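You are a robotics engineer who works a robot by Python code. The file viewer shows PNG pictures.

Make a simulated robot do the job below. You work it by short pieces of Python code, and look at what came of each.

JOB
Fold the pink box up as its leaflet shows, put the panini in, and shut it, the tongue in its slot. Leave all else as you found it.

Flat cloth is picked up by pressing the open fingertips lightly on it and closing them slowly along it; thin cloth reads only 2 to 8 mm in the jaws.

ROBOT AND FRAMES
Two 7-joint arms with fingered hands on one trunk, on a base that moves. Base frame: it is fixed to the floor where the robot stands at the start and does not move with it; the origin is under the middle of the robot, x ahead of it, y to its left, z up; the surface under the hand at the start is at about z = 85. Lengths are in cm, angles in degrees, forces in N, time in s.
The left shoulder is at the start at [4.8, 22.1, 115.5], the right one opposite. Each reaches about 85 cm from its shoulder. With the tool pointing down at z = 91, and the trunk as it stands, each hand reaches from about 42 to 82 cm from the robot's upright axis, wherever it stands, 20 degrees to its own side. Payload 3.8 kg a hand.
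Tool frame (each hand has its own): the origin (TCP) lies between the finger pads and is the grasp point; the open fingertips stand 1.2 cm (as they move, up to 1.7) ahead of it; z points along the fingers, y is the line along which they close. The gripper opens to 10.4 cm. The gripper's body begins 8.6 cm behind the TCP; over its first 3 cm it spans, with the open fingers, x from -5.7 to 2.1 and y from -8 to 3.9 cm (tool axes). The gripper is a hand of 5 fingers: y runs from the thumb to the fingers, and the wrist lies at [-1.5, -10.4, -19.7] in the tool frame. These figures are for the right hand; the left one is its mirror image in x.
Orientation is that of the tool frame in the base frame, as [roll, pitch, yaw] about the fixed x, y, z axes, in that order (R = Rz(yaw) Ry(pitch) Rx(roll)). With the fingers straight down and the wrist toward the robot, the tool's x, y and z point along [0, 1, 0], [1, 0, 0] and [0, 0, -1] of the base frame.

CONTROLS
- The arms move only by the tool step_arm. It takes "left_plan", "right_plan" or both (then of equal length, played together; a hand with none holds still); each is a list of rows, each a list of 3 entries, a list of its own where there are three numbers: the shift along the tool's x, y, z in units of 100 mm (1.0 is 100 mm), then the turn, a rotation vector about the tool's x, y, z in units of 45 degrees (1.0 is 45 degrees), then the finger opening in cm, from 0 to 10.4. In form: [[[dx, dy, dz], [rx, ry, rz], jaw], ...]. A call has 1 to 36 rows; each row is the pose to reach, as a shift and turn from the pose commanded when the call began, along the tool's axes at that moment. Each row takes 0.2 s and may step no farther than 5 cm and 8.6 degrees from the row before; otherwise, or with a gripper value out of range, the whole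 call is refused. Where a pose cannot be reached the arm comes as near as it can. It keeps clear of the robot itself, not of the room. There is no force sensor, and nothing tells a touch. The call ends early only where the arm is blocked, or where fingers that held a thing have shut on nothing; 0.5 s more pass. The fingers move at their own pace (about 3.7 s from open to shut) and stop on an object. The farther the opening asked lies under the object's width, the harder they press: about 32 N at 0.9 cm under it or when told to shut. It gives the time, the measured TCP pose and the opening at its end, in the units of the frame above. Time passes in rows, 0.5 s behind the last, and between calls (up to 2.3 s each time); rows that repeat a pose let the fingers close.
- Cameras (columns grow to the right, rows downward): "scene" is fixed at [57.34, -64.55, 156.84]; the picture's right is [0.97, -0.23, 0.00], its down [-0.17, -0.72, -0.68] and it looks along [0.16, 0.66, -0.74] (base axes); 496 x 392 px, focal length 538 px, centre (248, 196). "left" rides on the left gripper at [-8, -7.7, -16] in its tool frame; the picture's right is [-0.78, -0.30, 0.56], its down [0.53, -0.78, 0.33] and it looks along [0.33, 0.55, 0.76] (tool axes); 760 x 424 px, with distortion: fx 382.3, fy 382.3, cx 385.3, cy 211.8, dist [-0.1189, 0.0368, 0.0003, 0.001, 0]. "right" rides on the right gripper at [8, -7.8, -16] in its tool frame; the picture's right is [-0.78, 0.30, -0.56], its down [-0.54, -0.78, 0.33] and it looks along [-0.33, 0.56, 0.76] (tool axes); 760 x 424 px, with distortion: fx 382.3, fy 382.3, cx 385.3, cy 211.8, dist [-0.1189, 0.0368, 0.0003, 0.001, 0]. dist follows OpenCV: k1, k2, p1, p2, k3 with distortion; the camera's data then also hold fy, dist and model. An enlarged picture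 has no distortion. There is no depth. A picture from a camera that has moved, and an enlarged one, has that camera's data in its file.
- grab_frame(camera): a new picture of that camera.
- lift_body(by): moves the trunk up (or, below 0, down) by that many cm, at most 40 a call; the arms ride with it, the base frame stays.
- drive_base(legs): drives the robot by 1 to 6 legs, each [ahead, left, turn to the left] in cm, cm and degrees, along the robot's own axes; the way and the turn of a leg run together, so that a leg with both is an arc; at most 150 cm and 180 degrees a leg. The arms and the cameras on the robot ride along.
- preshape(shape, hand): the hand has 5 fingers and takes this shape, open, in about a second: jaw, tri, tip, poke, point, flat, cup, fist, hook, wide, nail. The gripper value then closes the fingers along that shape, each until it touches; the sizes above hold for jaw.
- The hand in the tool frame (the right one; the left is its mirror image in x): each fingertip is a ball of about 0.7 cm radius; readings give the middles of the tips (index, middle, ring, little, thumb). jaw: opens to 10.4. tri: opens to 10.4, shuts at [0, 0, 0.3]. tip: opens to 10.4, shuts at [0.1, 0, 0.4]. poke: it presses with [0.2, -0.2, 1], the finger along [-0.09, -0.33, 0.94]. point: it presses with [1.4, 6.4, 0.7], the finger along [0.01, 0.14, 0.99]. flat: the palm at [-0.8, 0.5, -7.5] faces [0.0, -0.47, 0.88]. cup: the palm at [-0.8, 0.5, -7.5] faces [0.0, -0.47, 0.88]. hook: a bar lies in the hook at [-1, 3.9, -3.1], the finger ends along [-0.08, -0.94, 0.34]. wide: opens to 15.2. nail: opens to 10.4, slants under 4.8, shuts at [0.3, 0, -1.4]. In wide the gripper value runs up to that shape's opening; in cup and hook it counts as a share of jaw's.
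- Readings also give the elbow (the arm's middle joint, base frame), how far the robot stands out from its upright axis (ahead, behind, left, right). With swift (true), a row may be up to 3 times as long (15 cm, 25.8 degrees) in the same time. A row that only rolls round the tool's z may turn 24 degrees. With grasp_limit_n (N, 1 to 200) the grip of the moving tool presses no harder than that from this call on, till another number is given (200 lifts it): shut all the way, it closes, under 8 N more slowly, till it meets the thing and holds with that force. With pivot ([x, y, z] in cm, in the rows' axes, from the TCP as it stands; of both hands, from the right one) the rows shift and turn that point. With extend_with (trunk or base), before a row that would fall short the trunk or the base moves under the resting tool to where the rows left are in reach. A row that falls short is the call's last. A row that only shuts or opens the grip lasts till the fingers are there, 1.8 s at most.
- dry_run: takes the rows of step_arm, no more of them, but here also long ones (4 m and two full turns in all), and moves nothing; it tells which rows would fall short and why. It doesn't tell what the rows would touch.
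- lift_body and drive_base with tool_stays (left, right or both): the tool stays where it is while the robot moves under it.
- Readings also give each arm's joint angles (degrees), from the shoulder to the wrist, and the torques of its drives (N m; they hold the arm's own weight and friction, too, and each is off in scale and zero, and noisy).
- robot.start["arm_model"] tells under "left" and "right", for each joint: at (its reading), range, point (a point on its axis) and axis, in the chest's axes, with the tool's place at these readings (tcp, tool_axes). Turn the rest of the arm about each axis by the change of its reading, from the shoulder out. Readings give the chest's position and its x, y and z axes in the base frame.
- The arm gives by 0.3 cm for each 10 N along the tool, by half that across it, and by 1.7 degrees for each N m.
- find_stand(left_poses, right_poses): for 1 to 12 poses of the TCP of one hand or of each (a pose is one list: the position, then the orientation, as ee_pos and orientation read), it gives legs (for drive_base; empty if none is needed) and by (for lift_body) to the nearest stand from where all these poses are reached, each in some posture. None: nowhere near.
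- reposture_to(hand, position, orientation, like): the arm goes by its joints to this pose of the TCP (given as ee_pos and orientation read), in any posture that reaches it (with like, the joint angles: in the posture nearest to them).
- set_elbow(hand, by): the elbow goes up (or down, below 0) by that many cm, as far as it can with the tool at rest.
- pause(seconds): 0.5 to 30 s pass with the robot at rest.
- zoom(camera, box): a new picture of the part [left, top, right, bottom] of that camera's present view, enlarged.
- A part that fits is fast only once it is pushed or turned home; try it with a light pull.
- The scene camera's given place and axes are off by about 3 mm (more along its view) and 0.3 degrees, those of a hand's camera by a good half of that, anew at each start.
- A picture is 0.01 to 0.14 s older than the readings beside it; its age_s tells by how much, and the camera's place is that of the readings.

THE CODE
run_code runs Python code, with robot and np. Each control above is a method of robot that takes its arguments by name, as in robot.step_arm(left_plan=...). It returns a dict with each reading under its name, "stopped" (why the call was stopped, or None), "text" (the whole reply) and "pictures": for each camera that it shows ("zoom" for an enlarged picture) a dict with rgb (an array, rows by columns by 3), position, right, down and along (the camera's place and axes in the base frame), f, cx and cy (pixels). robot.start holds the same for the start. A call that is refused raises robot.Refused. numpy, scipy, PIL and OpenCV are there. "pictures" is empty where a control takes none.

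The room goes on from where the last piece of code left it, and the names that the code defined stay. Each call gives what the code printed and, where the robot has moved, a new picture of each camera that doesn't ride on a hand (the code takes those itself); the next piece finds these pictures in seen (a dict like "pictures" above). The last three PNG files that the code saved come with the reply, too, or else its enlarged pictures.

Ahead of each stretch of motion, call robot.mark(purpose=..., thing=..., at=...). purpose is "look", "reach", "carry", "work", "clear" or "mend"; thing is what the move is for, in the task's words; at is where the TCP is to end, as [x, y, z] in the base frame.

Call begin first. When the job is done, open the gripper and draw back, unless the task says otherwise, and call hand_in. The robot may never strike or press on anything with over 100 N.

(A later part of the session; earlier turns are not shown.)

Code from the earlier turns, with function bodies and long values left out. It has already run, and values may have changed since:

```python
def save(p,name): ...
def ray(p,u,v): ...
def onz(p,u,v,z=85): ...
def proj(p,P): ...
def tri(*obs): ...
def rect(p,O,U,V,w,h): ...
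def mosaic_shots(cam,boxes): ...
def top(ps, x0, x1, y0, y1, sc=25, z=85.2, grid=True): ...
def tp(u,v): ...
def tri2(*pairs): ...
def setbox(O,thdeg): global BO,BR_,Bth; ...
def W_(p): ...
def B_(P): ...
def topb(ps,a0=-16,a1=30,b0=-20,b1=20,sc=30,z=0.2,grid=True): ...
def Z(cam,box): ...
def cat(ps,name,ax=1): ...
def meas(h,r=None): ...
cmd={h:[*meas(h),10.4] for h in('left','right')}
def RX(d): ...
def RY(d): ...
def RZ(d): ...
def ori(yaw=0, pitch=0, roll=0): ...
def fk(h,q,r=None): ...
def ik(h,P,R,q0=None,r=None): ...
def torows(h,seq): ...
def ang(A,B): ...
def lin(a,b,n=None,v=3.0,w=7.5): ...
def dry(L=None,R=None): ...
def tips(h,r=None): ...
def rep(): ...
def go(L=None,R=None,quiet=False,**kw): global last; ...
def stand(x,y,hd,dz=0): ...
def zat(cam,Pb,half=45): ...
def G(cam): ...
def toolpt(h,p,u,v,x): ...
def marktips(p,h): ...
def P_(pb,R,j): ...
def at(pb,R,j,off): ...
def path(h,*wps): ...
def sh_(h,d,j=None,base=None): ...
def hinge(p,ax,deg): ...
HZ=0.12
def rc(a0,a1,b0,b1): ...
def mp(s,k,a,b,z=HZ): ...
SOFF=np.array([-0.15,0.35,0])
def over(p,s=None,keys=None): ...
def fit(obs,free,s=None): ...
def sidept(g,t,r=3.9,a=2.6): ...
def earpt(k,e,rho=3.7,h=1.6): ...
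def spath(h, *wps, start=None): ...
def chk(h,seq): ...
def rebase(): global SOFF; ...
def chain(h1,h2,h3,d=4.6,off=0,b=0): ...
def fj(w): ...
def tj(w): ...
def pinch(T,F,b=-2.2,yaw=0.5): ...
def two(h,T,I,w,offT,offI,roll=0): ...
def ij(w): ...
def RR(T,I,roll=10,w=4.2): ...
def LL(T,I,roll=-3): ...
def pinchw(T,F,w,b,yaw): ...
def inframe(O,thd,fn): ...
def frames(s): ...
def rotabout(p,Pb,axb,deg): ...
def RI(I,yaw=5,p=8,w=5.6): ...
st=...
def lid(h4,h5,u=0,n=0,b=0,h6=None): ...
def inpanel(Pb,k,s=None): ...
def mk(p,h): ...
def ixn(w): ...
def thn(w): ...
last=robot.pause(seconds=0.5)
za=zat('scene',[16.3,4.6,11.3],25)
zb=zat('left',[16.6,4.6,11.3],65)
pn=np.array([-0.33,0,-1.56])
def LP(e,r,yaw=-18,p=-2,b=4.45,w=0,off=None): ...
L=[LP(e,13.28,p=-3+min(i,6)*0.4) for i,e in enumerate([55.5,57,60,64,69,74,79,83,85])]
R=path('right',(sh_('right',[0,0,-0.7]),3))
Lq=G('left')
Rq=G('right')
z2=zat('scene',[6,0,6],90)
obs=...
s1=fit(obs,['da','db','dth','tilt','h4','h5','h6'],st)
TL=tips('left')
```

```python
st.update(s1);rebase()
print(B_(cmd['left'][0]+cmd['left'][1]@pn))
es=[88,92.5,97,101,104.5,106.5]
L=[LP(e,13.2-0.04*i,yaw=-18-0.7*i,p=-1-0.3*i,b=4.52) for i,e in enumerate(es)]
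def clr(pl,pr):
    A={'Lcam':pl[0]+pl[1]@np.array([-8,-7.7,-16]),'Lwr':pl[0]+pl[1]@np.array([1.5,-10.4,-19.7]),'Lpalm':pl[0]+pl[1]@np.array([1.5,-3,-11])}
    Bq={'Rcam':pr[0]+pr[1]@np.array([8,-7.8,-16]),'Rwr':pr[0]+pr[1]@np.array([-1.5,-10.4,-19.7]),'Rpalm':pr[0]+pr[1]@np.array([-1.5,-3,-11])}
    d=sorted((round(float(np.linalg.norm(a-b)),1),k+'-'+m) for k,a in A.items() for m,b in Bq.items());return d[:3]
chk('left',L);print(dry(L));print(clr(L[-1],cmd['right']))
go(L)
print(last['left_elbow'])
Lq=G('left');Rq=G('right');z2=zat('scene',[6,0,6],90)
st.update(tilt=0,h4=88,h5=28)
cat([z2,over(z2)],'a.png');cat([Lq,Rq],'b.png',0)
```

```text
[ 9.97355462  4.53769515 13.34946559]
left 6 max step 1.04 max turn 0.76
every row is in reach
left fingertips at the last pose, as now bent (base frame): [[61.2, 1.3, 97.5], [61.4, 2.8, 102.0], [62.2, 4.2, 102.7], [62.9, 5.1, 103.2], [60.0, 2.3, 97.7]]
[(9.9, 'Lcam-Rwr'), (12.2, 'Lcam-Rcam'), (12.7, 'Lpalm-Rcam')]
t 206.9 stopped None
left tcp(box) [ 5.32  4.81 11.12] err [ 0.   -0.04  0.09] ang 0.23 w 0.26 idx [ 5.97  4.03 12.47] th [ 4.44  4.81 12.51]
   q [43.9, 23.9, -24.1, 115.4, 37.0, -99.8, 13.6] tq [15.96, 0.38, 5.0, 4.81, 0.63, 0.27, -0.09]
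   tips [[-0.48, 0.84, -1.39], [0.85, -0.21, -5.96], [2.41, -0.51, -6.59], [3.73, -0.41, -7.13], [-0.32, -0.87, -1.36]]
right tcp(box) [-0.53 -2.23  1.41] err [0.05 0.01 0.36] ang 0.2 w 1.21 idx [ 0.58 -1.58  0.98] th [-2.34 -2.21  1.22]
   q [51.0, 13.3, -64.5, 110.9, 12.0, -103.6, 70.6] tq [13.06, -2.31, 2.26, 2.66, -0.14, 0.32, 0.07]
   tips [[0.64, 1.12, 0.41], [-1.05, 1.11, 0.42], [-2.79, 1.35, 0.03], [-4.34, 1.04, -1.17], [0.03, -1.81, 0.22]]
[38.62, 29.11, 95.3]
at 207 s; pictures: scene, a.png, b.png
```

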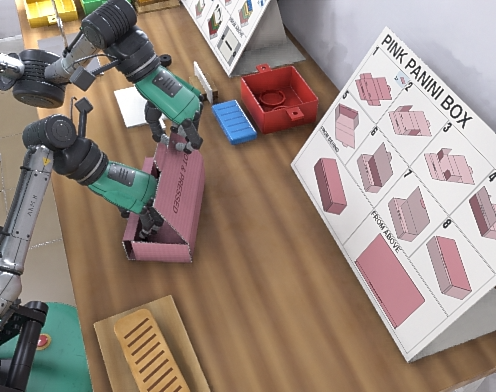

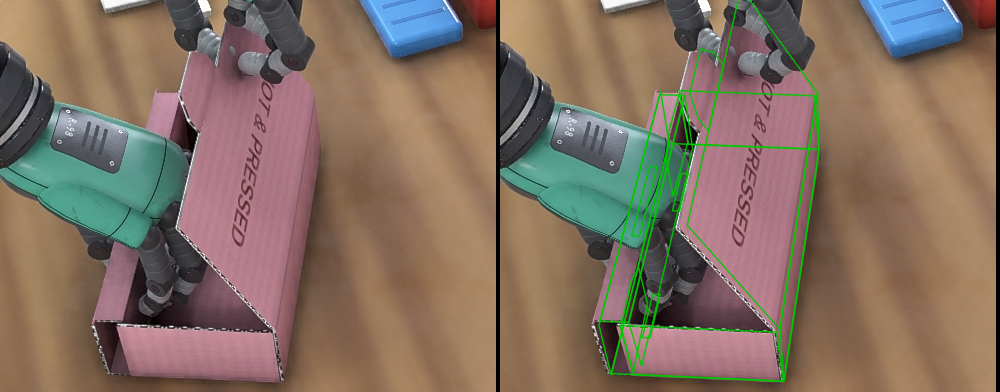

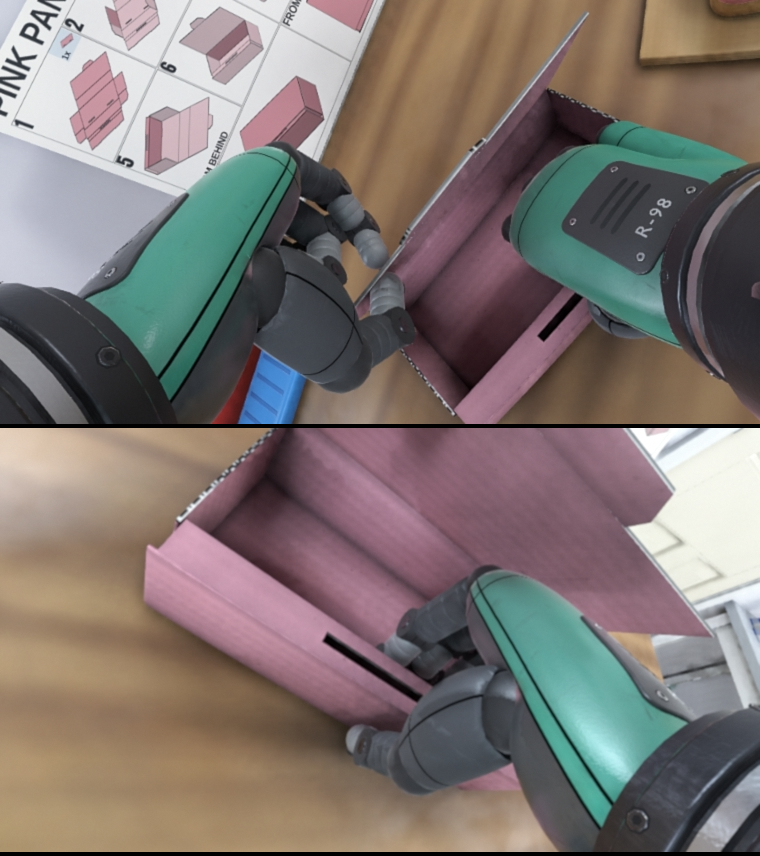

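```python
st.update(h4=90,h5=32,tilt=0,h6=0)
print(inpanel(tips('left')[4],'h5').round(2),inpanel(tips('left')[0],'h5').round(2))
def ixball(h6,s=1.8,r=0.8):
    t=np.radians(h6);return s*np.cos(t)+r*np.sin(t), s*np.sin(t)-r*np.cos(t)
def LT(h4,h5,uT,nT,bT,uI,nI,w=3.8,oT=None,oI=None,roll=-3):
    oT=thn(w) if oT is None else oT;oI=ixn(w) if oI is None else oI
    D=np.linalg.norm(oI-oT);db=np.sqrt(D*D-(uI-uT)**2-(nI-nT)**2)
    return two('left',lid(h4,h5,uT,nT,bT),lid(h4,h5,uI,nI,bT-db),w,oT,oI,roll)
A=[LP(e,13.0,yaw=-21.5,p=-2,b=4.5,w=w) for e,w in[(103,0),(96,0),(87,0),(78,1.3),(69,1.8)]]
pre=LT(31,15,-1.9,0.8,4.5,1.9,-1.55)
mid1=at(lid(46,24,-1.8,0.8,4.7),ori(-24,1),2.4,thn(2.0))
mid2=at(lid(37,19,-1.9,0.8,4.55),ori(-28,6),3.4,thn(3.0))
Bp=spath('left',(mid1,1),(mid2,2),(pre,3),start=A[-1])
L=A+Bp
for p,w in zip(L[5:],[2.4,2.9,3.4,3.8,3.8,3.8]): p[2]=w
chk('left',L)
for p in L: print(B_(p[0]+p[1]@thn(p[2])).round(2),B_(p[0]+p[1]@ixn(p[2])).round(2),round(p[2],1),clr(p,cmd['right'])[0])
sw=[LT(31,15,-1.9,0.8,4.5,*ixball(h)) for h in (0,20,40,60,75,90)]
print(dry(L+sw))
q=None
for p in L[::2]+sw:
    q,e,el=ik('left',p[0],p[1],q);print(q,e,el)
```

```text
[22.63  4.81  0.11] [21.79  4.03 -1.17]
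left 11 max step 2.63 max turn 3.9
[ 5.45  5.08 12.72] [ 6.82  4.54 12.59] 0 (10.4, 'Lcam-Rwr')
[ 7.01  5.08 12.99] [ 8.39  4.54 12.85] 0 (11.7, 'Lcam-Rwr')
[ 9.05  5.08 13.04] [10.42  4.54 12.91] 0 (13.3, 'Lcam-Rwr')
[10.47  5.32 12.79] [13.05  4.3  12.62] 1.3 (14.9, 'Lcam-Rwr')
[12.19  5.41 12.22] [15.24  4.21 12.03] 1.8 (16.4, 'Lcam-Rwr')
[14.24  4.78 11.38] [17.79  3.2  11.37] 2.4 (16.7, 'Lcam-Rpalm')
[15.6   4.65 10.62] [19.54  2.73 10.81] 2.9 (16.5, 'Lcam-Rpalm')
[16.5   4.64  9.99] [20.79  2.36 10.42] 3.4 (16.2, 'Lcam-Rpalm')
[17.13  4.63  9.5 ] [21.68  2.04 10.18] 3.8 (16.2, 'Lcam-Rpalm')
[17.77  4.55  9.1 ] [22.22  1.84  9.99] 3.8 (16.2, 'Lcam-Rpalm')
[18.1   4.5   8.83] [22.43  1.69  9.93] 3.8 (16.2, 'Lcam-Rpalm')
every row is in reach
left fingertips at the last pose, as now bent (base frame): [[72.5, -4.9, 95.7], [74.1, -1.7, 98.9], [75.8, -1.2, 99.3], [77.0, -1.0, 99.7], [72.5, -3.4, 94.8]]
[ 45.  23. -24. 114.  37. -99.  13.] 0.0 [39. 29. 95.]
[ 50.  21. -25. 105.  36. -97.  10.] 0.0 [40. 27. 97.]
[ 54.  18. -27.  95.  35. -92.   6.] 0.0 [42. 25. 98.]
[ 54.  16. -27.  87.  37. -81.  -1.] 0.0 [42. 24. 98.]
[ 54.  16. -25.  83.  40. -74.  -8.] 0.0 [42. 24. 98.]
[ 52.  15. -23.  80.  45. -69. -14.] 0.0 [41. 24. 97.]
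[ 51.  15. -20.  78.  56. -68. -28.] 0.0 [41. 24. 97.]
[ 48.  15. -17.  78.  62. -65. -36.] 0.0 [40. 25. 96.]
[ 48.  14. -13.  74.  71. -66. -48.] 0.0 [40. 24. 96.]
[ 52.  12. -12.  66.  78. -73. -59.] 0.0 [41. 23. 97.]
[ 57.  11. -12.  57.  82. -79. -66.] 0.0 [43. 23. 99.]
[ 63.  10. -13.  47.  83. -85. -73.] 0.0 [ 44.  22. 102.]
at 207 s; pictures: scene
```

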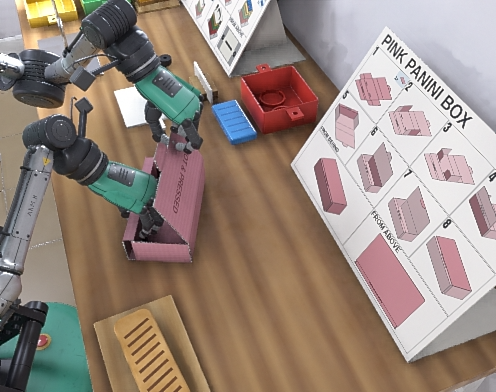

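```python
robot.mark(purpose='reach',thing='tongue of the pink box',at=[float(x) for x in L[-1][0]])
go(L)
last=robot.pause(seconds=0.5);rep()
print(last['left_elbow'])
Lq=G('left');Rq=G('right');z2=zat('scene',[11,0,5],100);za=zat('scene',[20,2,10],40);zb=zat('left',[20,1,10],120)
st.update(tilt=0,h4=31,h5=15)
cat([z2,za],'a.png');cat([Lq,Rq],'b.png',0);cat([zb],'c.png')
```

```text
t 209.5 stopped None
left tcp(box) [20.42  2.84  8.08] err [-0.08 -0.01  0.09] ang 0.21 w 3.69 idx [22.25  1.5  10.05] th [17.84  4.4   8.95]
   q [52.4, 15.6, -23.4, 80.6, 45.9, -69.2, -14.1] tq [20.09, 0.28, 6.13, 6.74, 0.45, 0.88, -0.04]
   tips [[-0.19, 2.64, -1.41], [0.95, -0.38, -4.83], [2.58, -0.65, -5.6], [3.63, -0.79, -6.25], [-0.18, -2.75, -1.51]]
right tcp(box) [-0.54 -2.22  1.41] err [0.04 0.01 0.36] ang 0.28 w 1.21 idx [ 0.55 -1.58  0.98] th [-2.36 -2.21  1.22]
   q [51.0, 13.3, -64.5, 110.9, 11.9, -103.5, 70.6] tq [13.26, -2.15, 2.44, 2.75, -0.1, 0.27, 0.0]
   tips [[0.63, 1.1, 0.42], [-1.05, 1.11, 0.42], [-2.79, 1.35, 0.03], [-4.34, 1.04, -1.17], [0.03, -1.81, 0.22]]
t 210.0 stopped None
left tcp(box) [20.42  2.88  8.05] err [-0.08  0.03  0.06] ang 0.27 w 3.69 idx [22.24  1.54 10.02] th [17.83  4.44  8.91]
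   q [52.4, 15.6, -23.4, 80.6, 45.8, -69.2, -14.0] tq [20.2, 0.72, 6.11, 6.98, 0.3, 0.78, 0.06]
   tips [[-0.19, 2.64, -1.41], [0.95, -0.38, -4.83], [2.56, -0.76, -5.51], [3.63, -0.79, -6.25], [-0.18, -2.75, -1.51]]
right tcp(box) [-0.54 -2.22  1.41] err [0.04 0.01 0.36] ang 0.22 w 1.21 idx [ 0.55 -1.58  0.98] th [-2.36 -2.21  1.22]
   q [51.0, 13.3, -64.5, 110.9, 11.9, -103.5, 70.6] tq [13.23, -2.07, 2.49, 2.79, -0.1, 0.21, 0.02]
   tips [[0.63, 1.1, 0.42], [-1.05, 1.11, 0.42], [-2.79, 1.35, 0.03], [-4.34, 1.04, -1.17], [0.03, -1.81, 0.22]]
[41.31, 24.37, 97.16]
at 210 s; pictures: scene, a.png, b.png, c.png
```

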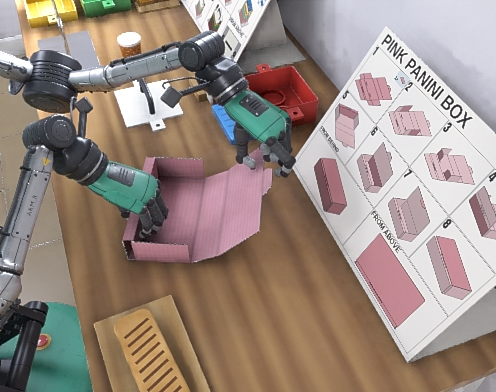

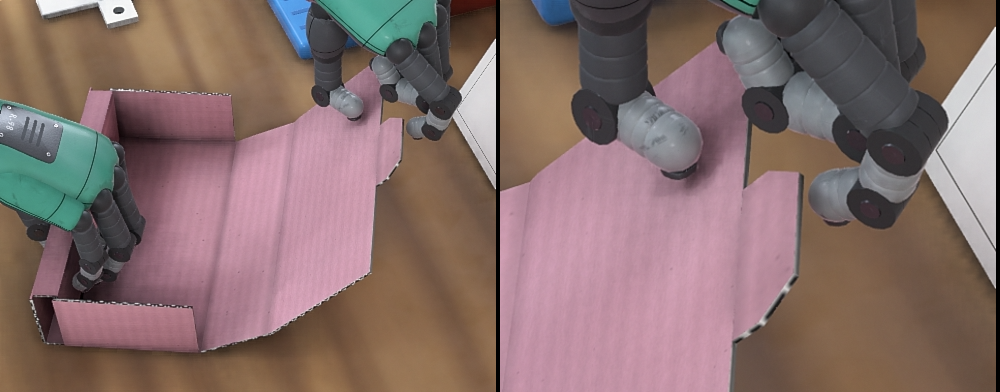

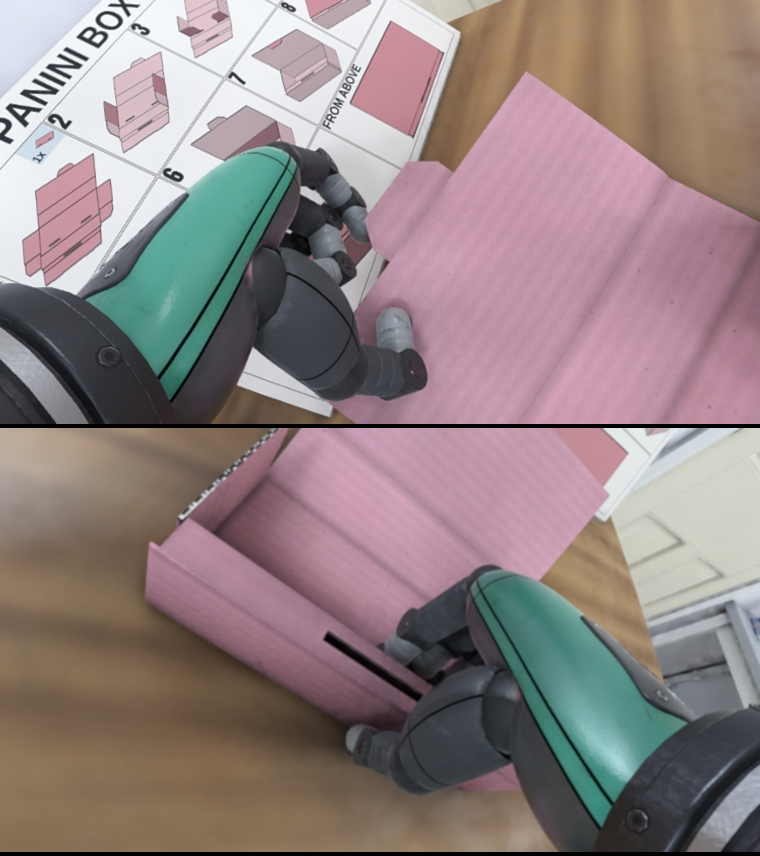

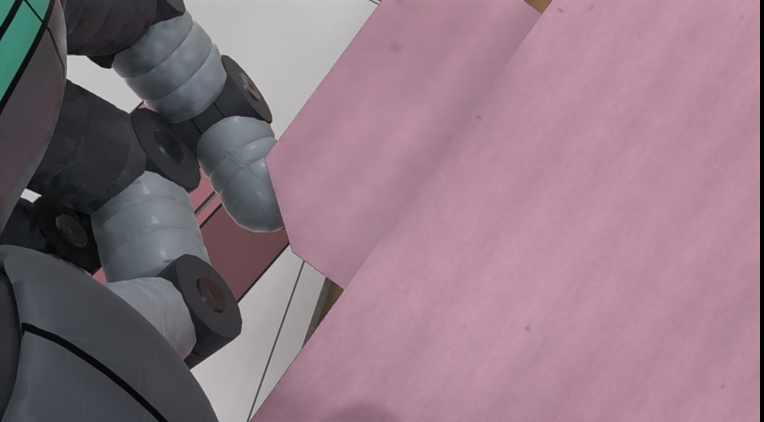

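```python
obs=[(za,(243,190),'h5',23.65,2.72),(za,(268,171),'h6',24.7,2.72),(za,(301,174),'h6',25.85,1.82),(za,(295,275),'h6',25.85,-1.82),(za,(233,343),'h5',23.65,-2.72),
(zb,(343,289),'h5',23.65,2.72),(zb,(293,252),'h6',24.7,2.72),(zb,(265,159),'h6',25.85,1.82),(zb,(541,14),'h5',23.65,-2.72),
(z2,(201,351),'base',8.95,-9.62),(z2,(272,333),'h4',14.1,-9.62),(z2,(370,272),'h5',23.65,-9.72),(z2,(48,344),'base',-1.33,-9.62),(z2,(235,141),'base',8.95,9.62),(Lq,(527,72),'h5',23.65,-9.72),(Lq,(668,177),'h4',14.1,-9.62),(Rq,(608,67),'h5',23.65,-9.72),(Rq,(146,172),'base',-1.33,9.62),(Rq,(149,115),'h1',-6.1,9.7)]
s1=fit(obs,['da','db','dth','h4','h5','h6'],st)
def sadj(p):
    if p['position'][2]>150:
        p=dict(p);p['position']=np.array(p['position'])-BR_@SOFF
    return p
def trib(*o):
    X,e=tri(*[(sadj(p),u,v) for p,u,v in o]);return B_(X),np.round(e,2)
for n,o in dict(rootL=[(za,243,190),(zb,343,289)],rootR=[(za,233,343),(zb,541,14)],tipL=[(za,301,174),(zb,265,159)],idx=[(za,333,193),(zb,258,190)],th=[(za,175,143),(Lq,394,324)]).items():
    X,e=trib(*o);print(n,X.round(2),e,(inpanel(X,'h5',s1)-[23.65,0,HZ]).round(2))
TL=tips('left');print('read',(inpanel(TL[0],'h5',s1)-[23.65,0,HZ]).round(2),(inpanel(TL[4],'h5',s1)-[23.65,0,HZ]).round(2))
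cat([over(za,s1),mk(za,'left')],'a.png');cat([over(zb,s1),mk(zb,'left')],'b.png',0)
```

```text
{'da': -0.03, 'db': -0.12, 'dth': -0.57, 'h4': 26.52, 'h5': 21.24, 'h6': 0.63} [ 0.03  0.02  0.08 -0.01 -0.02 -0.04  0.01 -0.03  0.04 -0.04  0.05  0.19
 -0.04  0.14 -0.01  0.17  0.07  0.1  -0.03  0.09 -0.18  0.14  0.06 -0.01
 -0.17  0.01  0.02  0.16 -0.02  0.    0.09  0.11  0.16 -0.1   0.14 -0.07
  0.25 -0.19]
rootL [19.96  2.27  9.68] [0.02 0.02] [0.14 2.59 0.14]
rootR [19.93 -3.1   9.57] [0.06 0.06] [ 0.06 -2.78  0.05]
tipL [21.45  1.35 11.23] [0. 0.] [2.28 1.69 0.07]
idx [22.32  1.7  10.26] [0.02 0.02] [ 2.16  2.04 -1.22]
th [18.05  4.42  9.21] [0. 0.] [-1.52  4.72  1.25]
read [ 1.92  1.89 -1.32] [-1.88  4.74  1.21]
at 210 s; pictures: a.png, b.png
```

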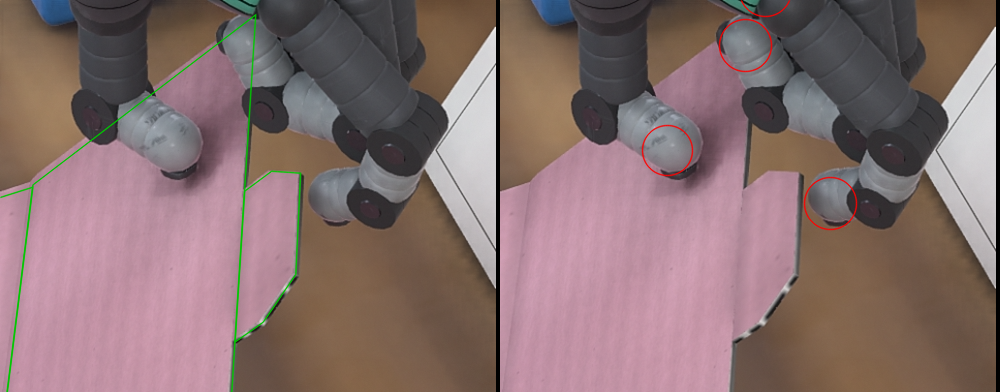

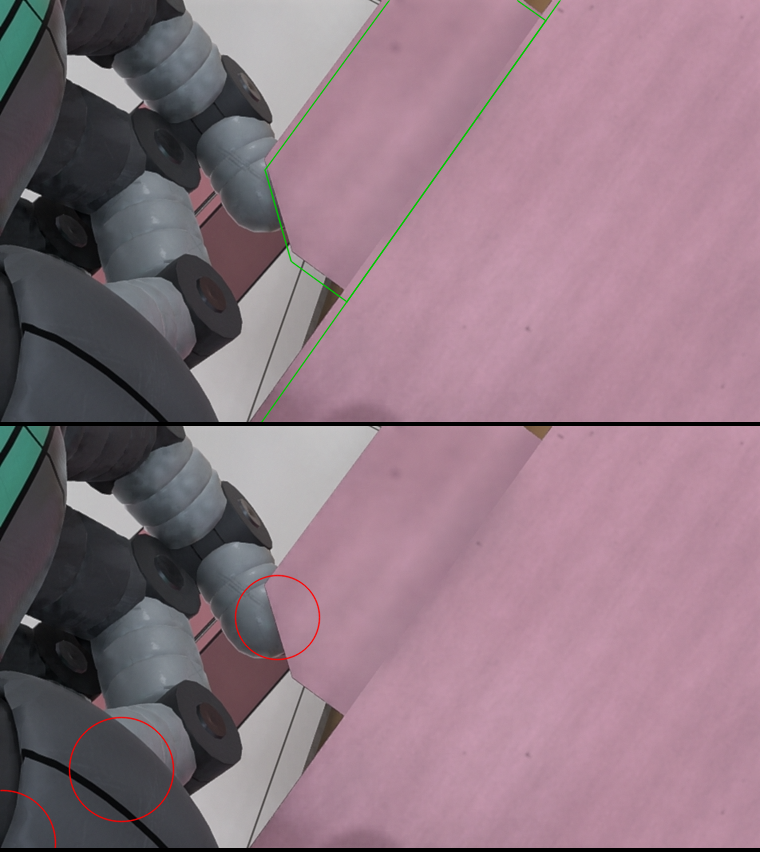

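```python
st.update(s1);rebase()
oT=np.array([-0.18,-2.75,-1.51]);oI=np.array([-0.19,2.64,-1.41])
H4,H5=st['h4'],st['h5']
def tg(h6,nT,s=1.7,bT=4.3,uT=-2.1,uI=None):
    u,n=ixball(h6,s) if uI is None else uI
    return LT(H4,H5,uT-0.2,nT-0.1,bT-0.15,u-0.2,n-0.1,3.8,oT,oI)
L=[tg(0,1.15,uI=(1.8,-1.2),bT=4.4,uT=-2.0),tg(0,1.1),tg(15,1.05),tg(30,1.0),tg(43,0.95),tg(56,0.9),tg(68,0.87),tg(78,0.85)]
Rt=L[-1][1]
def tg2(h6,s=1.7,du=0,dn=0):
    u,n=ixball(h6,s);return at(lid(H4,H5,u-0.2+du,n-0.1+dn,0.0),Rt,3.8,oI)
L+=[tg2(90,du=-0.05),tg2(102,du=-0.15)]
chk('left',L);print(dry(L))
for p in L: print((inpanel(B_(p[0]+p[1]@oI),'h5')-[23.65,0,HZ]).round(2),end='')
robot.mark(purpose='work',thing='tongue of the pink box',at=[float(x) for x in L[-1][0]])
go(L)
print(last['left_elbow'])
Lq=G('left');Rq=G('right');z2=zat('scene',[11,0,5],100);za=zat('scene',[19,1,10],40);zb=zat('left',[19.5,0,10],120)
cat([z2,za],'a.png');cat([Lq,zb],'b.png',0)
```

```text
left 10 max step 0.66 max turn 6.21
every row is in reach
left fingertips at the last pose, as now bent (base frame): [[72.2, -6.6, 95.8], [73.1, -2.2, 96.9], [74.7, -1.5, 97.3], [75.8, -0.9, 97.8], [71.8, -2.1, 93.0]]
[ 1.6   1.23 -1.3 ][ 1.5   0.83 -0.9 ][ 1.65  0.75 -0.43][1.67 0.6  0.06][1.59 0.44 0.47][1.41 0.24 0.86][1.18 0.05 1.18][ 0.94 -0.11  1.4 ][0.55 0.   1.6 ][ 0.08 -0.    1.73]t 212.4 stopped None
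left tcp(box) [18.32  1.22  8.22] err [ 0.01 -0.17  0.13] ang 0.17 w 3.84 idx [18.9  -0.2  10.81] th [17.31  4.09  7.97]
   q [54.9, 13.0, -14.6, 60.4, 84.8, -76.9, -65.7] tq [20.46, 1.09, 3.55, 6.8, 1.06, 0.24, -0.03]
   tips [[-0.07, 2.69, -1.34], [0.95, -0.38, -4.83], [2.56, -0.76, -5.51], [3.63, -0.79, -6.25], [0.06, -2.69, -1.45]]
right tcp(box) [-0.48 -2.09  1.42] err [0.05 0.03 0.37] ang 0.23 w 1.22 idx [ 0.61 -1.44  0.99] th [-2.29 -2.09  1.23]
   q [51.0, 13.3, -64.5, 110.9, 11.9, -103.5, 70.7] tq [13.14, -2.17, 2.37, 2.79, -0.07, 0.09, -0.04]
   tips [[0.63, 1.1, 0.42], [-1.05, 1.11, 0.42], [-2.79, 1.35, 0.03], [-4.33, 0.86, -1.23], [0.03, -1.81, 0.22]]
[41.93, 23.17, 98.21]
at 212 s; pictures: scene, a.png, b.png
```

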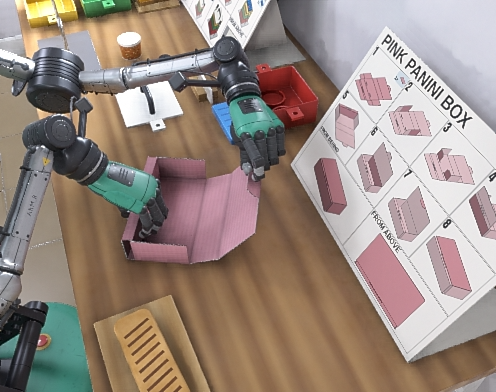

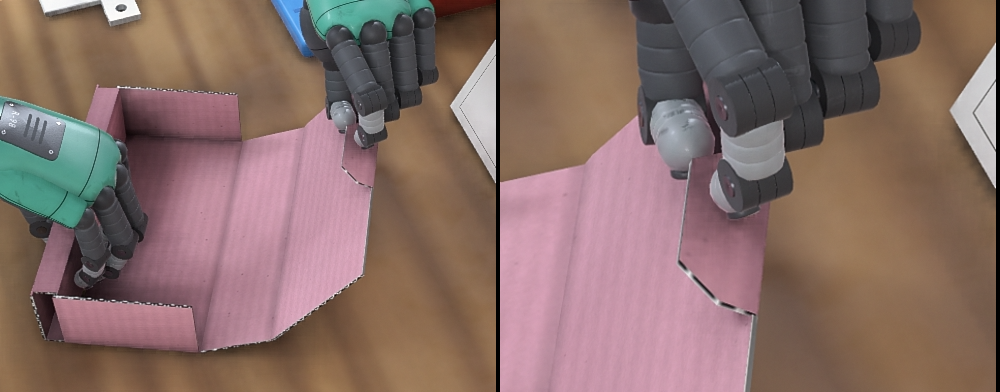

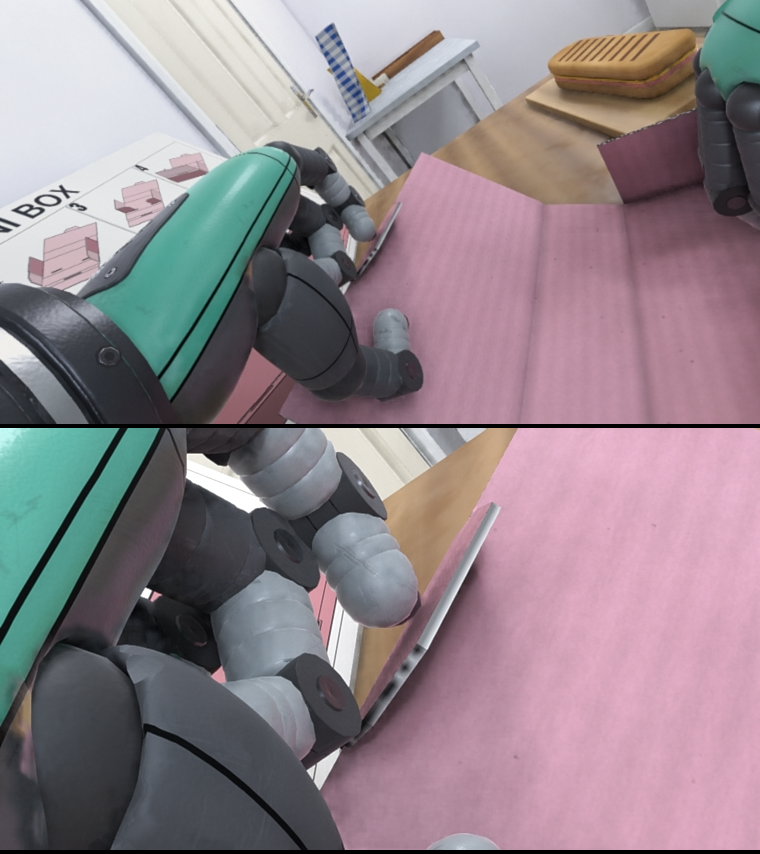

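```python
obs=[(za,(190,161),'h6',25.85,1.82),(za,(179,262),'h6',25.85,-1.82),(za,(218,303),'h6',24.7,-2.72),(za,(254,316),'h5',23.65,-2.72),
(zb,(497,77),'h6',25.85,-1.82),(zb,(421,219),'h6',25.85,1.82),(zb,(350,317),'h5',23.65,2.72),
(z2,(201,351),'base',8.95,-9.62),(z2,(273,340),'h4',14.1,-9.62),(z2,(363,275),'h5',23.65,-9.72),(z2,(47,340),'base',-1.33,-9.62),(z2,(242,141),'base',8.95,9.62),(Lq,(421,152),'h5',23.65,-9.72),(Lq,(544,203),'h4',14.1,-9.62),(Lq,(623,203),'base',8.95,-9.62),(Lq,(598,145),'sR',8.92,-14.52)]
s1=fit(obs,['da','db','dth','h4','h5','h6'],dict(st,h6=100))
for n,o in dict(tipR=[(za,179,262),(zb,497,77)],tipL=[(za,190,161),(zb,421,219)],idx=[(za,236,190),(zb,378,158)],th=[(za,184,140),(Lq,391,326)]).items():
    X,e=trib(*o);print(n,X.round(2),e,(inpanel(X,'h5',s1)-[23.65,0,HZ]).round(2),(inpanel(X,'h6',s1)-[23.65,0,HZ]).round(2))
TL=tips('left');print('read',(inpanel(TL[0],'h6',s1)-[23.65,0,HZ]).round(2),(inpanel(TL[4],'h5',s1)-[23.65,0,HZ]).round(2))
print('H6',mp(s1,'h5',23.65,0).round(2),mp(st,'h5',23.65,0).round(2))
zp=Z('left',[510,10,720,127]);Lpan=Lq
zs=Z('scene',[85,282,225,392])
cat([over(za,s1),zs],'a.png');cat([over(zb,s1),zp],'b.png',0)
```

```text
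{'da': 0.12, 'db': 0.02, 'dth': -1.57, 'h4': 21.84, 'h5': 30.65, 'h6': 106.78} [ 0.01  0.01 -0.04  0.02 -0.03 -0.01  0.03 -0.02  0.   -0.05  0.   -0.
 -0.19  0.06 -0.03  0.1  -0.07  0.04  0.02 -0.05 -0.06  0.05  0.04  0.15
 -0.03 -0.01  0.01  0.14  0.12  0.1  -0.04 -0.03]
tipR [17.57 -2.22 10.36] [0.02 0.02] [-0.65 -1.76  2.07] [ 2.17 -1.76  0.02]
tipL [17.64  1.39 10.4 ] [0. 0.] [-0.64  1.85  2.12] [ 2.22  1.85 -0.  ]
idx [18.91 -0.07 10.88] [0. 0.] [0.55 0.42 1.37] [ 1.16  0.42 -0.92]
th [17.25  4.28  8.25] [0.06 0.06] [-2.63  4.73  1.18] [1.89 4.73 2.18]
read [ 1.14  0.29 -0.85] [-2.8   4.54  0.96]
H6 [19.66 -0.52  9.61] [19.98  0.    9.49]
at 212 s; pictures: a.png, b.png
```

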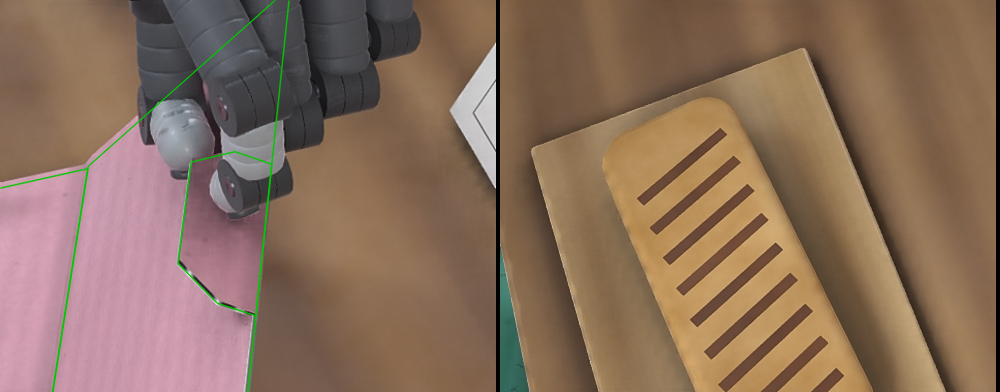

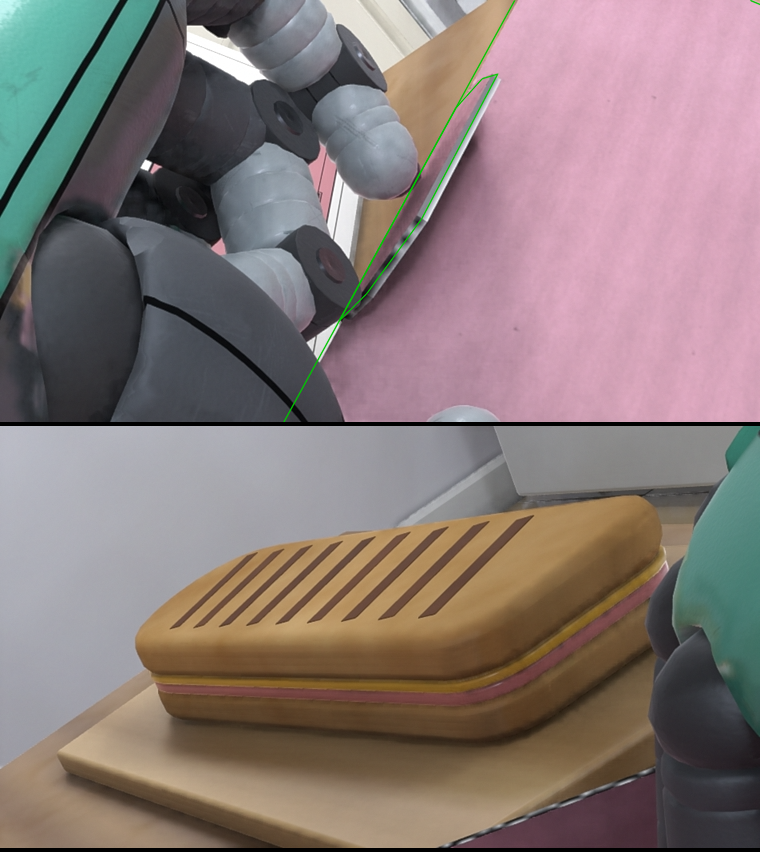

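```python
st.update(s1);rebase()
ph=np.radians(52);d=-1.3*np.array([np.cos(ph),0,np.sin(ph)])+0.15*np.array([-np.sin(ph),0,np.cos(ph)])
L=path('left',(sh_('left',d),3))
go(L)
Lq=G('left');z2=zat('scene',[11,0,5],100);za=zat('scene',[18.5,1,9.5],40);zb=zat('left',[19,0,9.5],120)
cat([z2,za],'a.png');cat([Lq,zb],'b.png',0)
```

```text
t 213.4 stopped None
left tcp(box) [17.12  1.65  7.13] err [-0.12 -0.22 -0.03] ang 0.17 w 3.75 idx [17.53  0.32  9.76] th [15.89  4.48  6.88]
   q [52.0, 13.7, -14.2, 63.3, 84.9, -76.7, -65.5] tq [20.68, 1.41, 4.46, 7.61, 1.17, 0.44, 0.04]
   tips [[-0.23, 2.59, -1.45], [0.95, -0.38, -4.83], [2.56, -0.76, -5.51], [3.63, -0.79, -6.25], [-0.07, -2.72, -1.46]]
right tcp(box) [-0.55 -2.13  1.42] err [0.04 0.03 0.37] ang 0.23 w 1.22 idx [ 0.52 -1.45  0.99] th [-2.36 -2.18  1.23]
   q [51.0, 13.3, -64.5, 110.9, 11.9, -103.5, 70.7] tq [13.09, -2.14, 2.34, 2.74, -0.05, 0.16, -0.05]
   tips [[0.63, 1.1, 0.42], [-1.05, 1.11, 0.42], [-2.79, 1.35, 0.03], [-4.33, 0.86, -1.23], [0.03, -1.81, 0.22]]
at 213 s; pictures: scene, a.png, b.png
```

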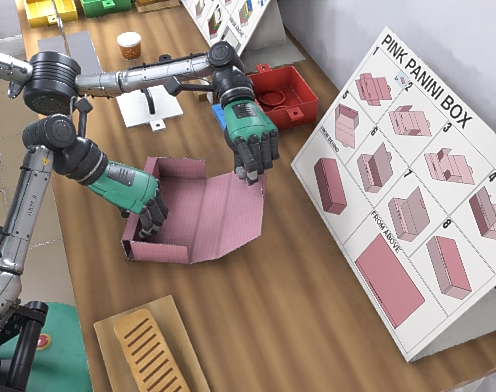

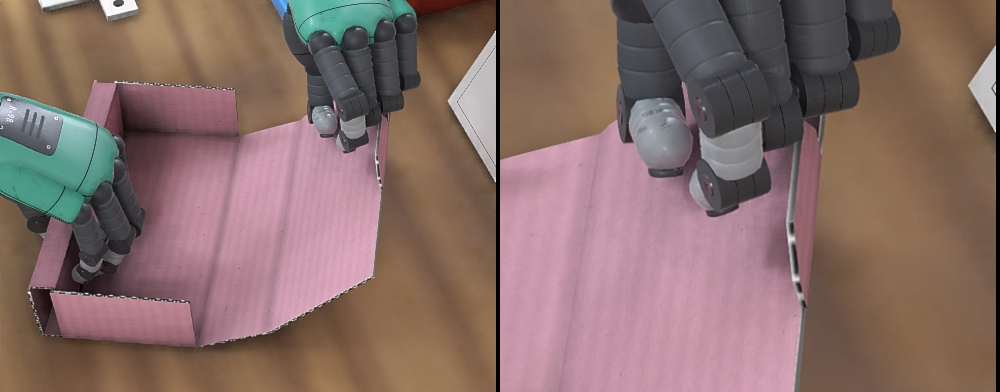

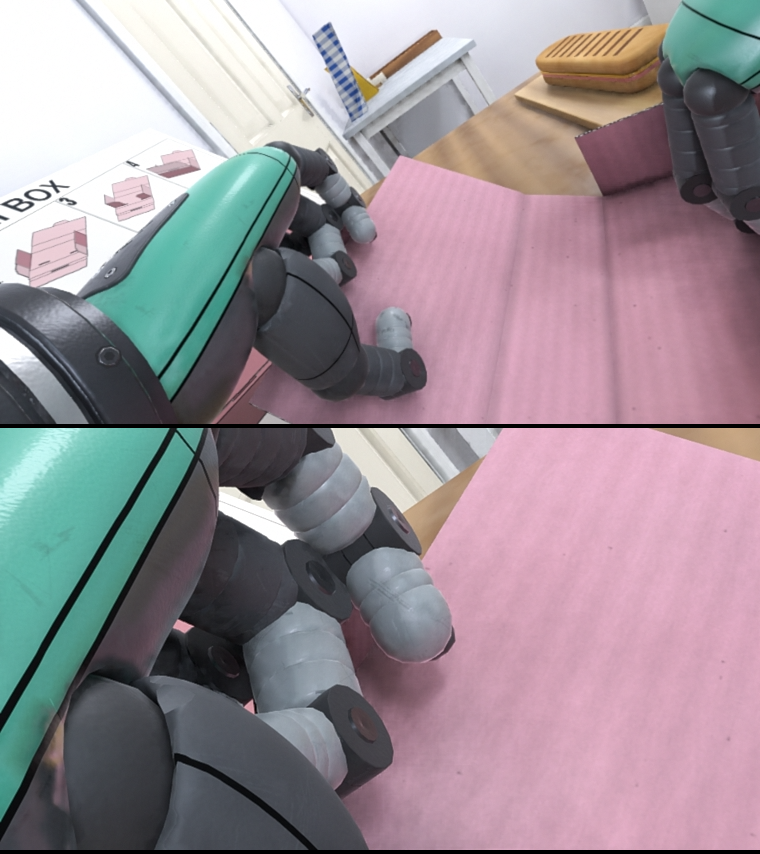

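```python
obs=[(za,(291,222),'h6',25.85,-1.82),(za,(294,275),'h6',24.7,-2.72),(za,(303,306),'h5',23.65,-2.72),
(z2,(200,346),'base',8.95,-9.62),(z2,(272,333),'h4',14.1,-9.62),(z2,(373,277),'h5',23.65,-9.72),(z2,(44,334),'base',-1.33,-9.62),(z2,(240,136),'base',8.95,9.62),(Lq,(399,155),'h5',23.65,-9.72),(Lq,(525,193),'h4',14.1,-9.62),(Lq,(602,195),'base',8.95,-9.62),(Lq,(575,136),'sR',8.92,-14.52)]
s1=fit(obs,['da','db','dth','h4','h5','h6'],dict(st,h6=60))
TL=tips('left')
for t in TL: print((inpanel(t,'h5',s1)-[23.65,0,HZ]).round(2))
cat([over(za,s1),over(z2,s1)],'a.png');cat([over(Lq,s1)],'b.png')
```

```text
{'da': 0.05, 'db': -0.01, 'dth': -0.15, 'h4': 25.26, 'h5': 20.62, 'h6': 56.02} [-0.02 -0.04  0.05  0.07  0.02 -0.   -0.1   0.13 -0.27  0.03  0.01 -0.09
  0.01  0.13  0.08  0.18 -0.07 -0.02 -0.06  0.18  0.12  0.22 -0.04  0.13]
[-1.51  0.38  2.4 ]
[-1.01  4.85  3.56]
[0.07 6.1  2.87]
[1.07 6.91 2.64]
[-4.73  4.53  1.58]
at 213 s; pictures: a.png, b.png
```

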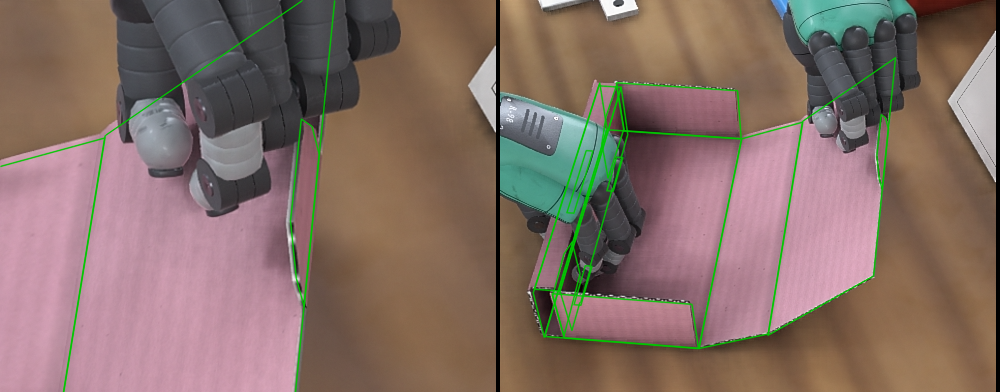

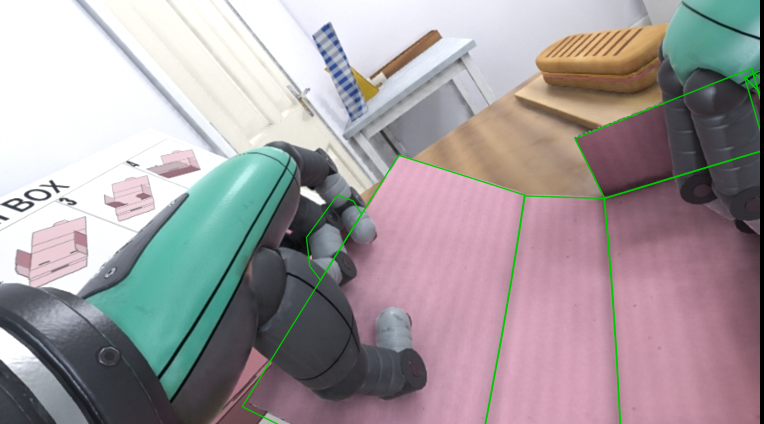

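```python
st.update(s1);rebase();print(BO,Bth)
def triw(*o):
    X,e=tri(*[(sadj(p),u,v) for p,u,v in o]);return X,np.round(e,2)
sl=[(140,203),(153,232),(166,262),(179,293),(193,324),(207,356),(221,388)]
sr=[(225,131),(239,159),(253,187),(267,216),(282,246),(297,276),(311,307),(326,339),(341,371)]
pr=[(428,190),(388,193),(350,194),(315,196),(282,197),(253,199),(226,200),(200,201),(177,202)]
pl=[(525,91),(481,96),(440,102),(403,108),(368,112),(335,116),(304,121),(275,125),(250,128)]
for a,b in list(zip(sl,pl))+list(zip(sr,pr)):
    X,e=triw((zs,*a),(zp,*b));print(X.round(2),e)
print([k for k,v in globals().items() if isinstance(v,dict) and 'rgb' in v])
zs2=Z('scene',[85,282,225,392])
cat([top([sadj(zs2)],43,63,-43,-17,sc=25,z=89.5),top([sadj(zs2)],43,63,-43,-17,sc=25,z=88.4)],'a.png')
cat([zs2,zp],'b.png')
```

```text
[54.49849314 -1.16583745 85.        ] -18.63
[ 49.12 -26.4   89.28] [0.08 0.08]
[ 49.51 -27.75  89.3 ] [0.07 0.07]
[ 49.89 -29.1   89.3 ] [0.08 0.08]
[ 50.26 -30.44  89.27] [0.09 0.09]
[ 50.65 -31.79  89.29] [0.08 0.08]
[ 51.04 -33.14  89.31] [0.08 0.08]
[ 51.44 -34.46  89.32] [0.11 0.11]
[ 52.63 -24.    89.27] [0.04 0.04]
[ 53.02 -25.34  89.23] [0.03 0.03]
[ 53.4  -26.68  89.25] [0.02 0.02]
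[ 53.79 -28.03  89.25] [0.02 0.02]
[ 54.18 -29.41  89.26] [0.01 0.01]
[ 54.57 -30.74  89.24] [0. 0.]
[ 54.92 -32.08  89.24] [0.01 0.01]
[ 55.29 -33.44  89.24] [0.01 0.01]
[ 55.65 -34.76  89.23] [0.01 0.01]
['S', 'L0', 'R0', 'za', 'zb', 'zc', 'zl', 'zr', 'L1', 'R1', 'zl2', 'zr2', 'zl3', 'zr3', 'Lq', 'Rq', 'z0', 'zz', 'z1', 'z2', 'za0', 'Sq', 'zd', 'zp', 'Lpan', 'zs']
at 213 s; pictures: a.png, b.png
```

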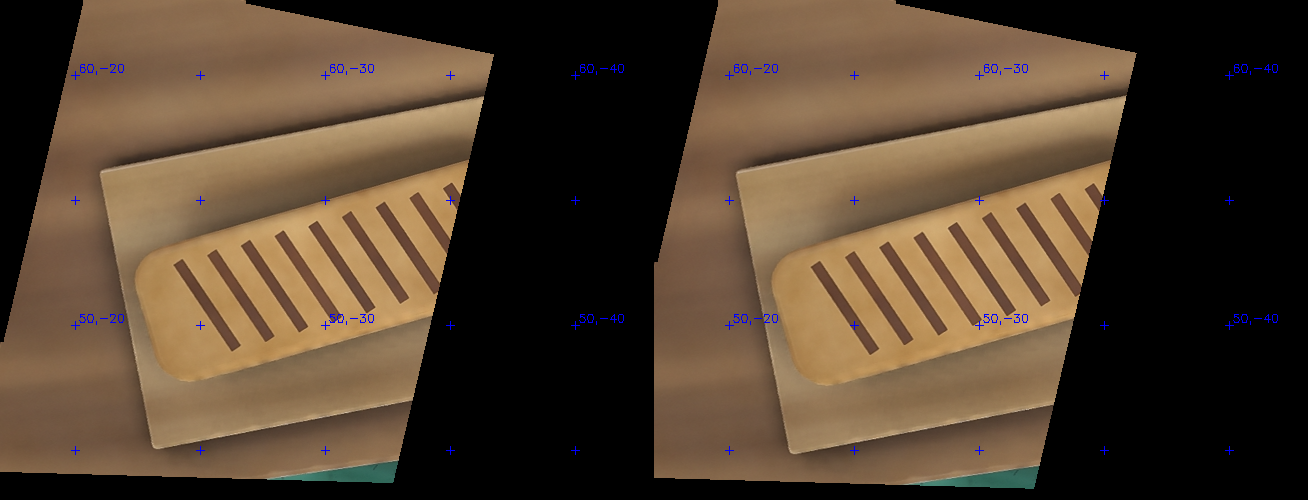

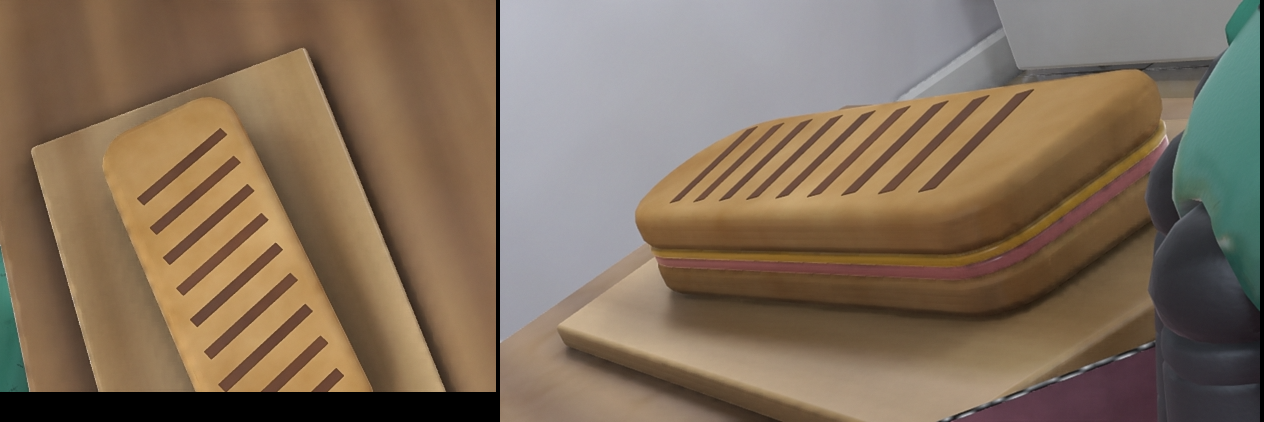

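```python
PC=np.array([52.42,-30.60,87.68]);Rg=ori(16-Bth,1)
Pg=[PC+Rg@np.array([0.4,0,-0.33]),Rg,8.3]
r1=sh_('right',[0,0,0.42],2.2);r2=sh_('right',[0.05,0,0.6],2.8);r3=sh_('right',[0.1,0,1.3],3.4)
up=[W_([0.0,-2.6,7.3]),ori(5,4),5.1]
over_=[Pg[0]+np.array([0,1.0,5.0]),ori(15-Bth,3),8.3]
R=[r1,r2,r3]+spath('right',(up,3),([(up[0]+over_[0])/2+np.array([0.5,0,1.5]),ori(19,5),7.3],4),(over_,4),([Pg[0]+[0,0,1.6],Rg,8.3],2),(Pg,2),start=r3)
chk('right',R)
l1=sh_('left',[-2.2,0.8,2.2])
park=P_([2,20,17],ori(-45,15),3.8)
L=spath('left',(l1,2),(park,9));chk('left',L)
L+= [L[-1]]*(len(R)-len(L))
print(dry(L,R))
print(min(clr(a,b)[0] for a,b in zip(L,R)))
q=None
for p in L[:11:2]:
    q,e,el=ik('left',p[0],p[1],q);print(q,e,el)
q=None
for p in R[::2]:
    q,e,el=ik('right',p[0],p[1],q);print(q,e,el,B_(p[0]).round(1))
def campic(h,p):
    sg=-1 if h=='left' else 1
    d=dict(position=p[0]+p[1]@np.array([8*sg,-7.75,-16]),right=p[1]@np.array([-0.78,0.30*sg,-0.56*sg]),down=p[1]@np.array([-0.535*sg,-0.78,0.33]),along=p[1]@np.array([-0.33*sg,0.555,0.76]),f=382.3,cx=385.3,cy=211.8,dist=[-0.1189,0.0368,0.0003,0.001,0]);return d
c=campic('left',park);print(B_(c['position']),proj(c,W_([[-0.5,0,5],[9,0,5],[-0.5,9.6,5],[9,9.6,5]])))
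print(clr(park,P_([5.5,0.4,8],ori(0,1),5)),clr(park,P_([-2,1,6],ori(0,12),5)),clr(park,P_([5,1,14],ori(0,5),5)))
```

```text
right 18 max step 4.11 max turn 3.69
left 11 max step 3.53 max turn 3.2
every row is in reach
left fingertips at the last pose, as now bent (base frame): [[63.5, 15.1, 104.1], [62.8, 19.0, 106.6], [64.1, 20.1, 107.2], [64.9, 20.8, 107.8], [61.2, 19.7, 102.8]]
right fingertips at the last pose, as now bent (base frame): [[53.3, -29.3, 87.7], [53.6, -30.9, 87.7], [54.3, -32.5, 88.1], [54.3, -34.1, 89.3], [50.5, -30.7, 87.8]]
(11.8, 'Lcam-Rcam')
[ 51.  15. -14.  68.  85. -77. -63.] 0.0 [41. 25. 97.]
[ 47.  19. -13.  79.  83. -78. -54.] 0.0 [39. 27. 96.]
[ 43.  24. -11.  91.  80. -79. -44.] 0.0 [38. 30. 95.]
[ 40.  29.  -7. 100.  78. -81. -36.] 0.0 [37. 33. 95.]
[ 36.  35.  -1. 107.  78. -85. -30.] 0.0 [35. 36. 96.]
[ 32.  41.   8. 111.  80. -90. -28.] 0.0 [34. 39. 97.]
[  51.   13.  -64.  111.   12. -104.   71.] 0.0 [ 29. -29.  95.] [-0.6 -2.2  1.5]
[  52.   13.  -64.  111.   13. -105.   70.] 0.0 [ 29. -29.  96.] [-0.5 -2.2  2.4]
[  55.   13.  -63.  115.   13. -108.   68.] 0.0 [ 30. -29.  97.] [-0.1 -2.3  6.2]
[  56.   17.  -60.  119.   16. -106.   64.] 0.0 [ 30. -32.  98.] [ 0.5 -4.1  8. ]
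[ 52.  33. -51. 127.  26. -96.  54.] 0.0 [ 25. -38.  98.] [  2.8 -11.2   9. ]
[ 47.  48. -41. 128.  39. -83.  41.] 0.0 [ 20. -44. 101.] [  4.9 -18.3   9.1]
[ 40.  62. -32. 125.  56. -69.  25.] 0.0 [ 14. -47. 104.] [  6.5 -25.5   8.5]
[ 38.  65. -31. 121.  62. -64.  16.] 0.0 [ 13. -48. 105.] [  7.1 -27.9   6.4]
[ 36.  64. -33. 119.  60. -62.  14.] 0.0 [ 12. -48. 104.] [  7.2 -28.2   3.6]
[-11.87840592  22.56469742  30.44896562] [[610.15735381 126.34426424]
 [509.03752893 131.78823847]
 [577.78674362 227.50794484]
 [472.71062552 214.64945371]]
[(17.1, 'Lpalm-Rcam'), (18.1, 'Lcam-Rcam'), (24.7, 'Lcam-Rwr')] [(17.1, 'Lcam-Rcam'), (21.2, 'Lpalm-Rcam'), (24.6, 'Lcam-Rwr')] [(15.6, 'Lcam-Rcam'), (16.6, 'Lpalm-Rcam'), (23.4, 'Lwr-Rcam')]
at 213 s; pictures: scene
```

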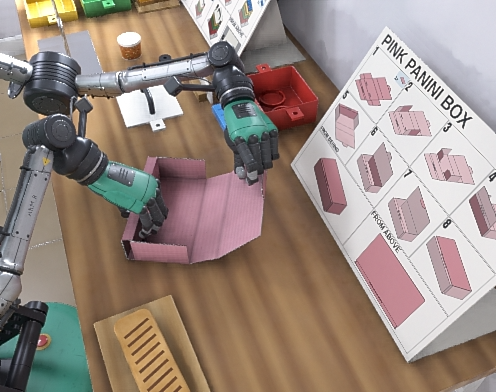

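```python
park=P_([5.5,17,20],ori(-45,12),3.8)
L=spath('left',(l1,2),(park,9));chk('left',L)
q=None
for p in L[::2]: q,e,el=ik('left',p[0],p[1],q)
print(q,el);assert el[1]<36
c=campic('left',park);print(B_(c['position']),proj(c,W_([[-0.5,0,5],[9,0,5]])))
print(clr(park,P_([5.5,0.4,9],ori(0,1),5)),clr(park,P_([5,1,14],ori(0,5),5)))
robot.mark(purpose='reach',thing='panini',at=[float(x) for x in Pg[0]])
go(L,R)
print(last['left_elbow'],last['right_elbow'])
Lq=G('left');Rq=G('right');z2=zat('scene',[11,0,5],100);zs2=Z('scene',[85,282,225,392])
cat([over(z2),zs2],'a.png');cat([Lq,Rq],'b.png',0)
```

```text
left 11 max step 2.93 max turn 3.41
[ 46.  39.  -4. 105.  75. -92. -22.] [ 38.  37. 100.]
Traceback (most recent call last):
  File "code113", line 5, in <module>
    print(q,el);assert el[1]<36
                       ^^^^^^^^
AssertionError
at 213 s; pictures: none, as the robot has not moved
```

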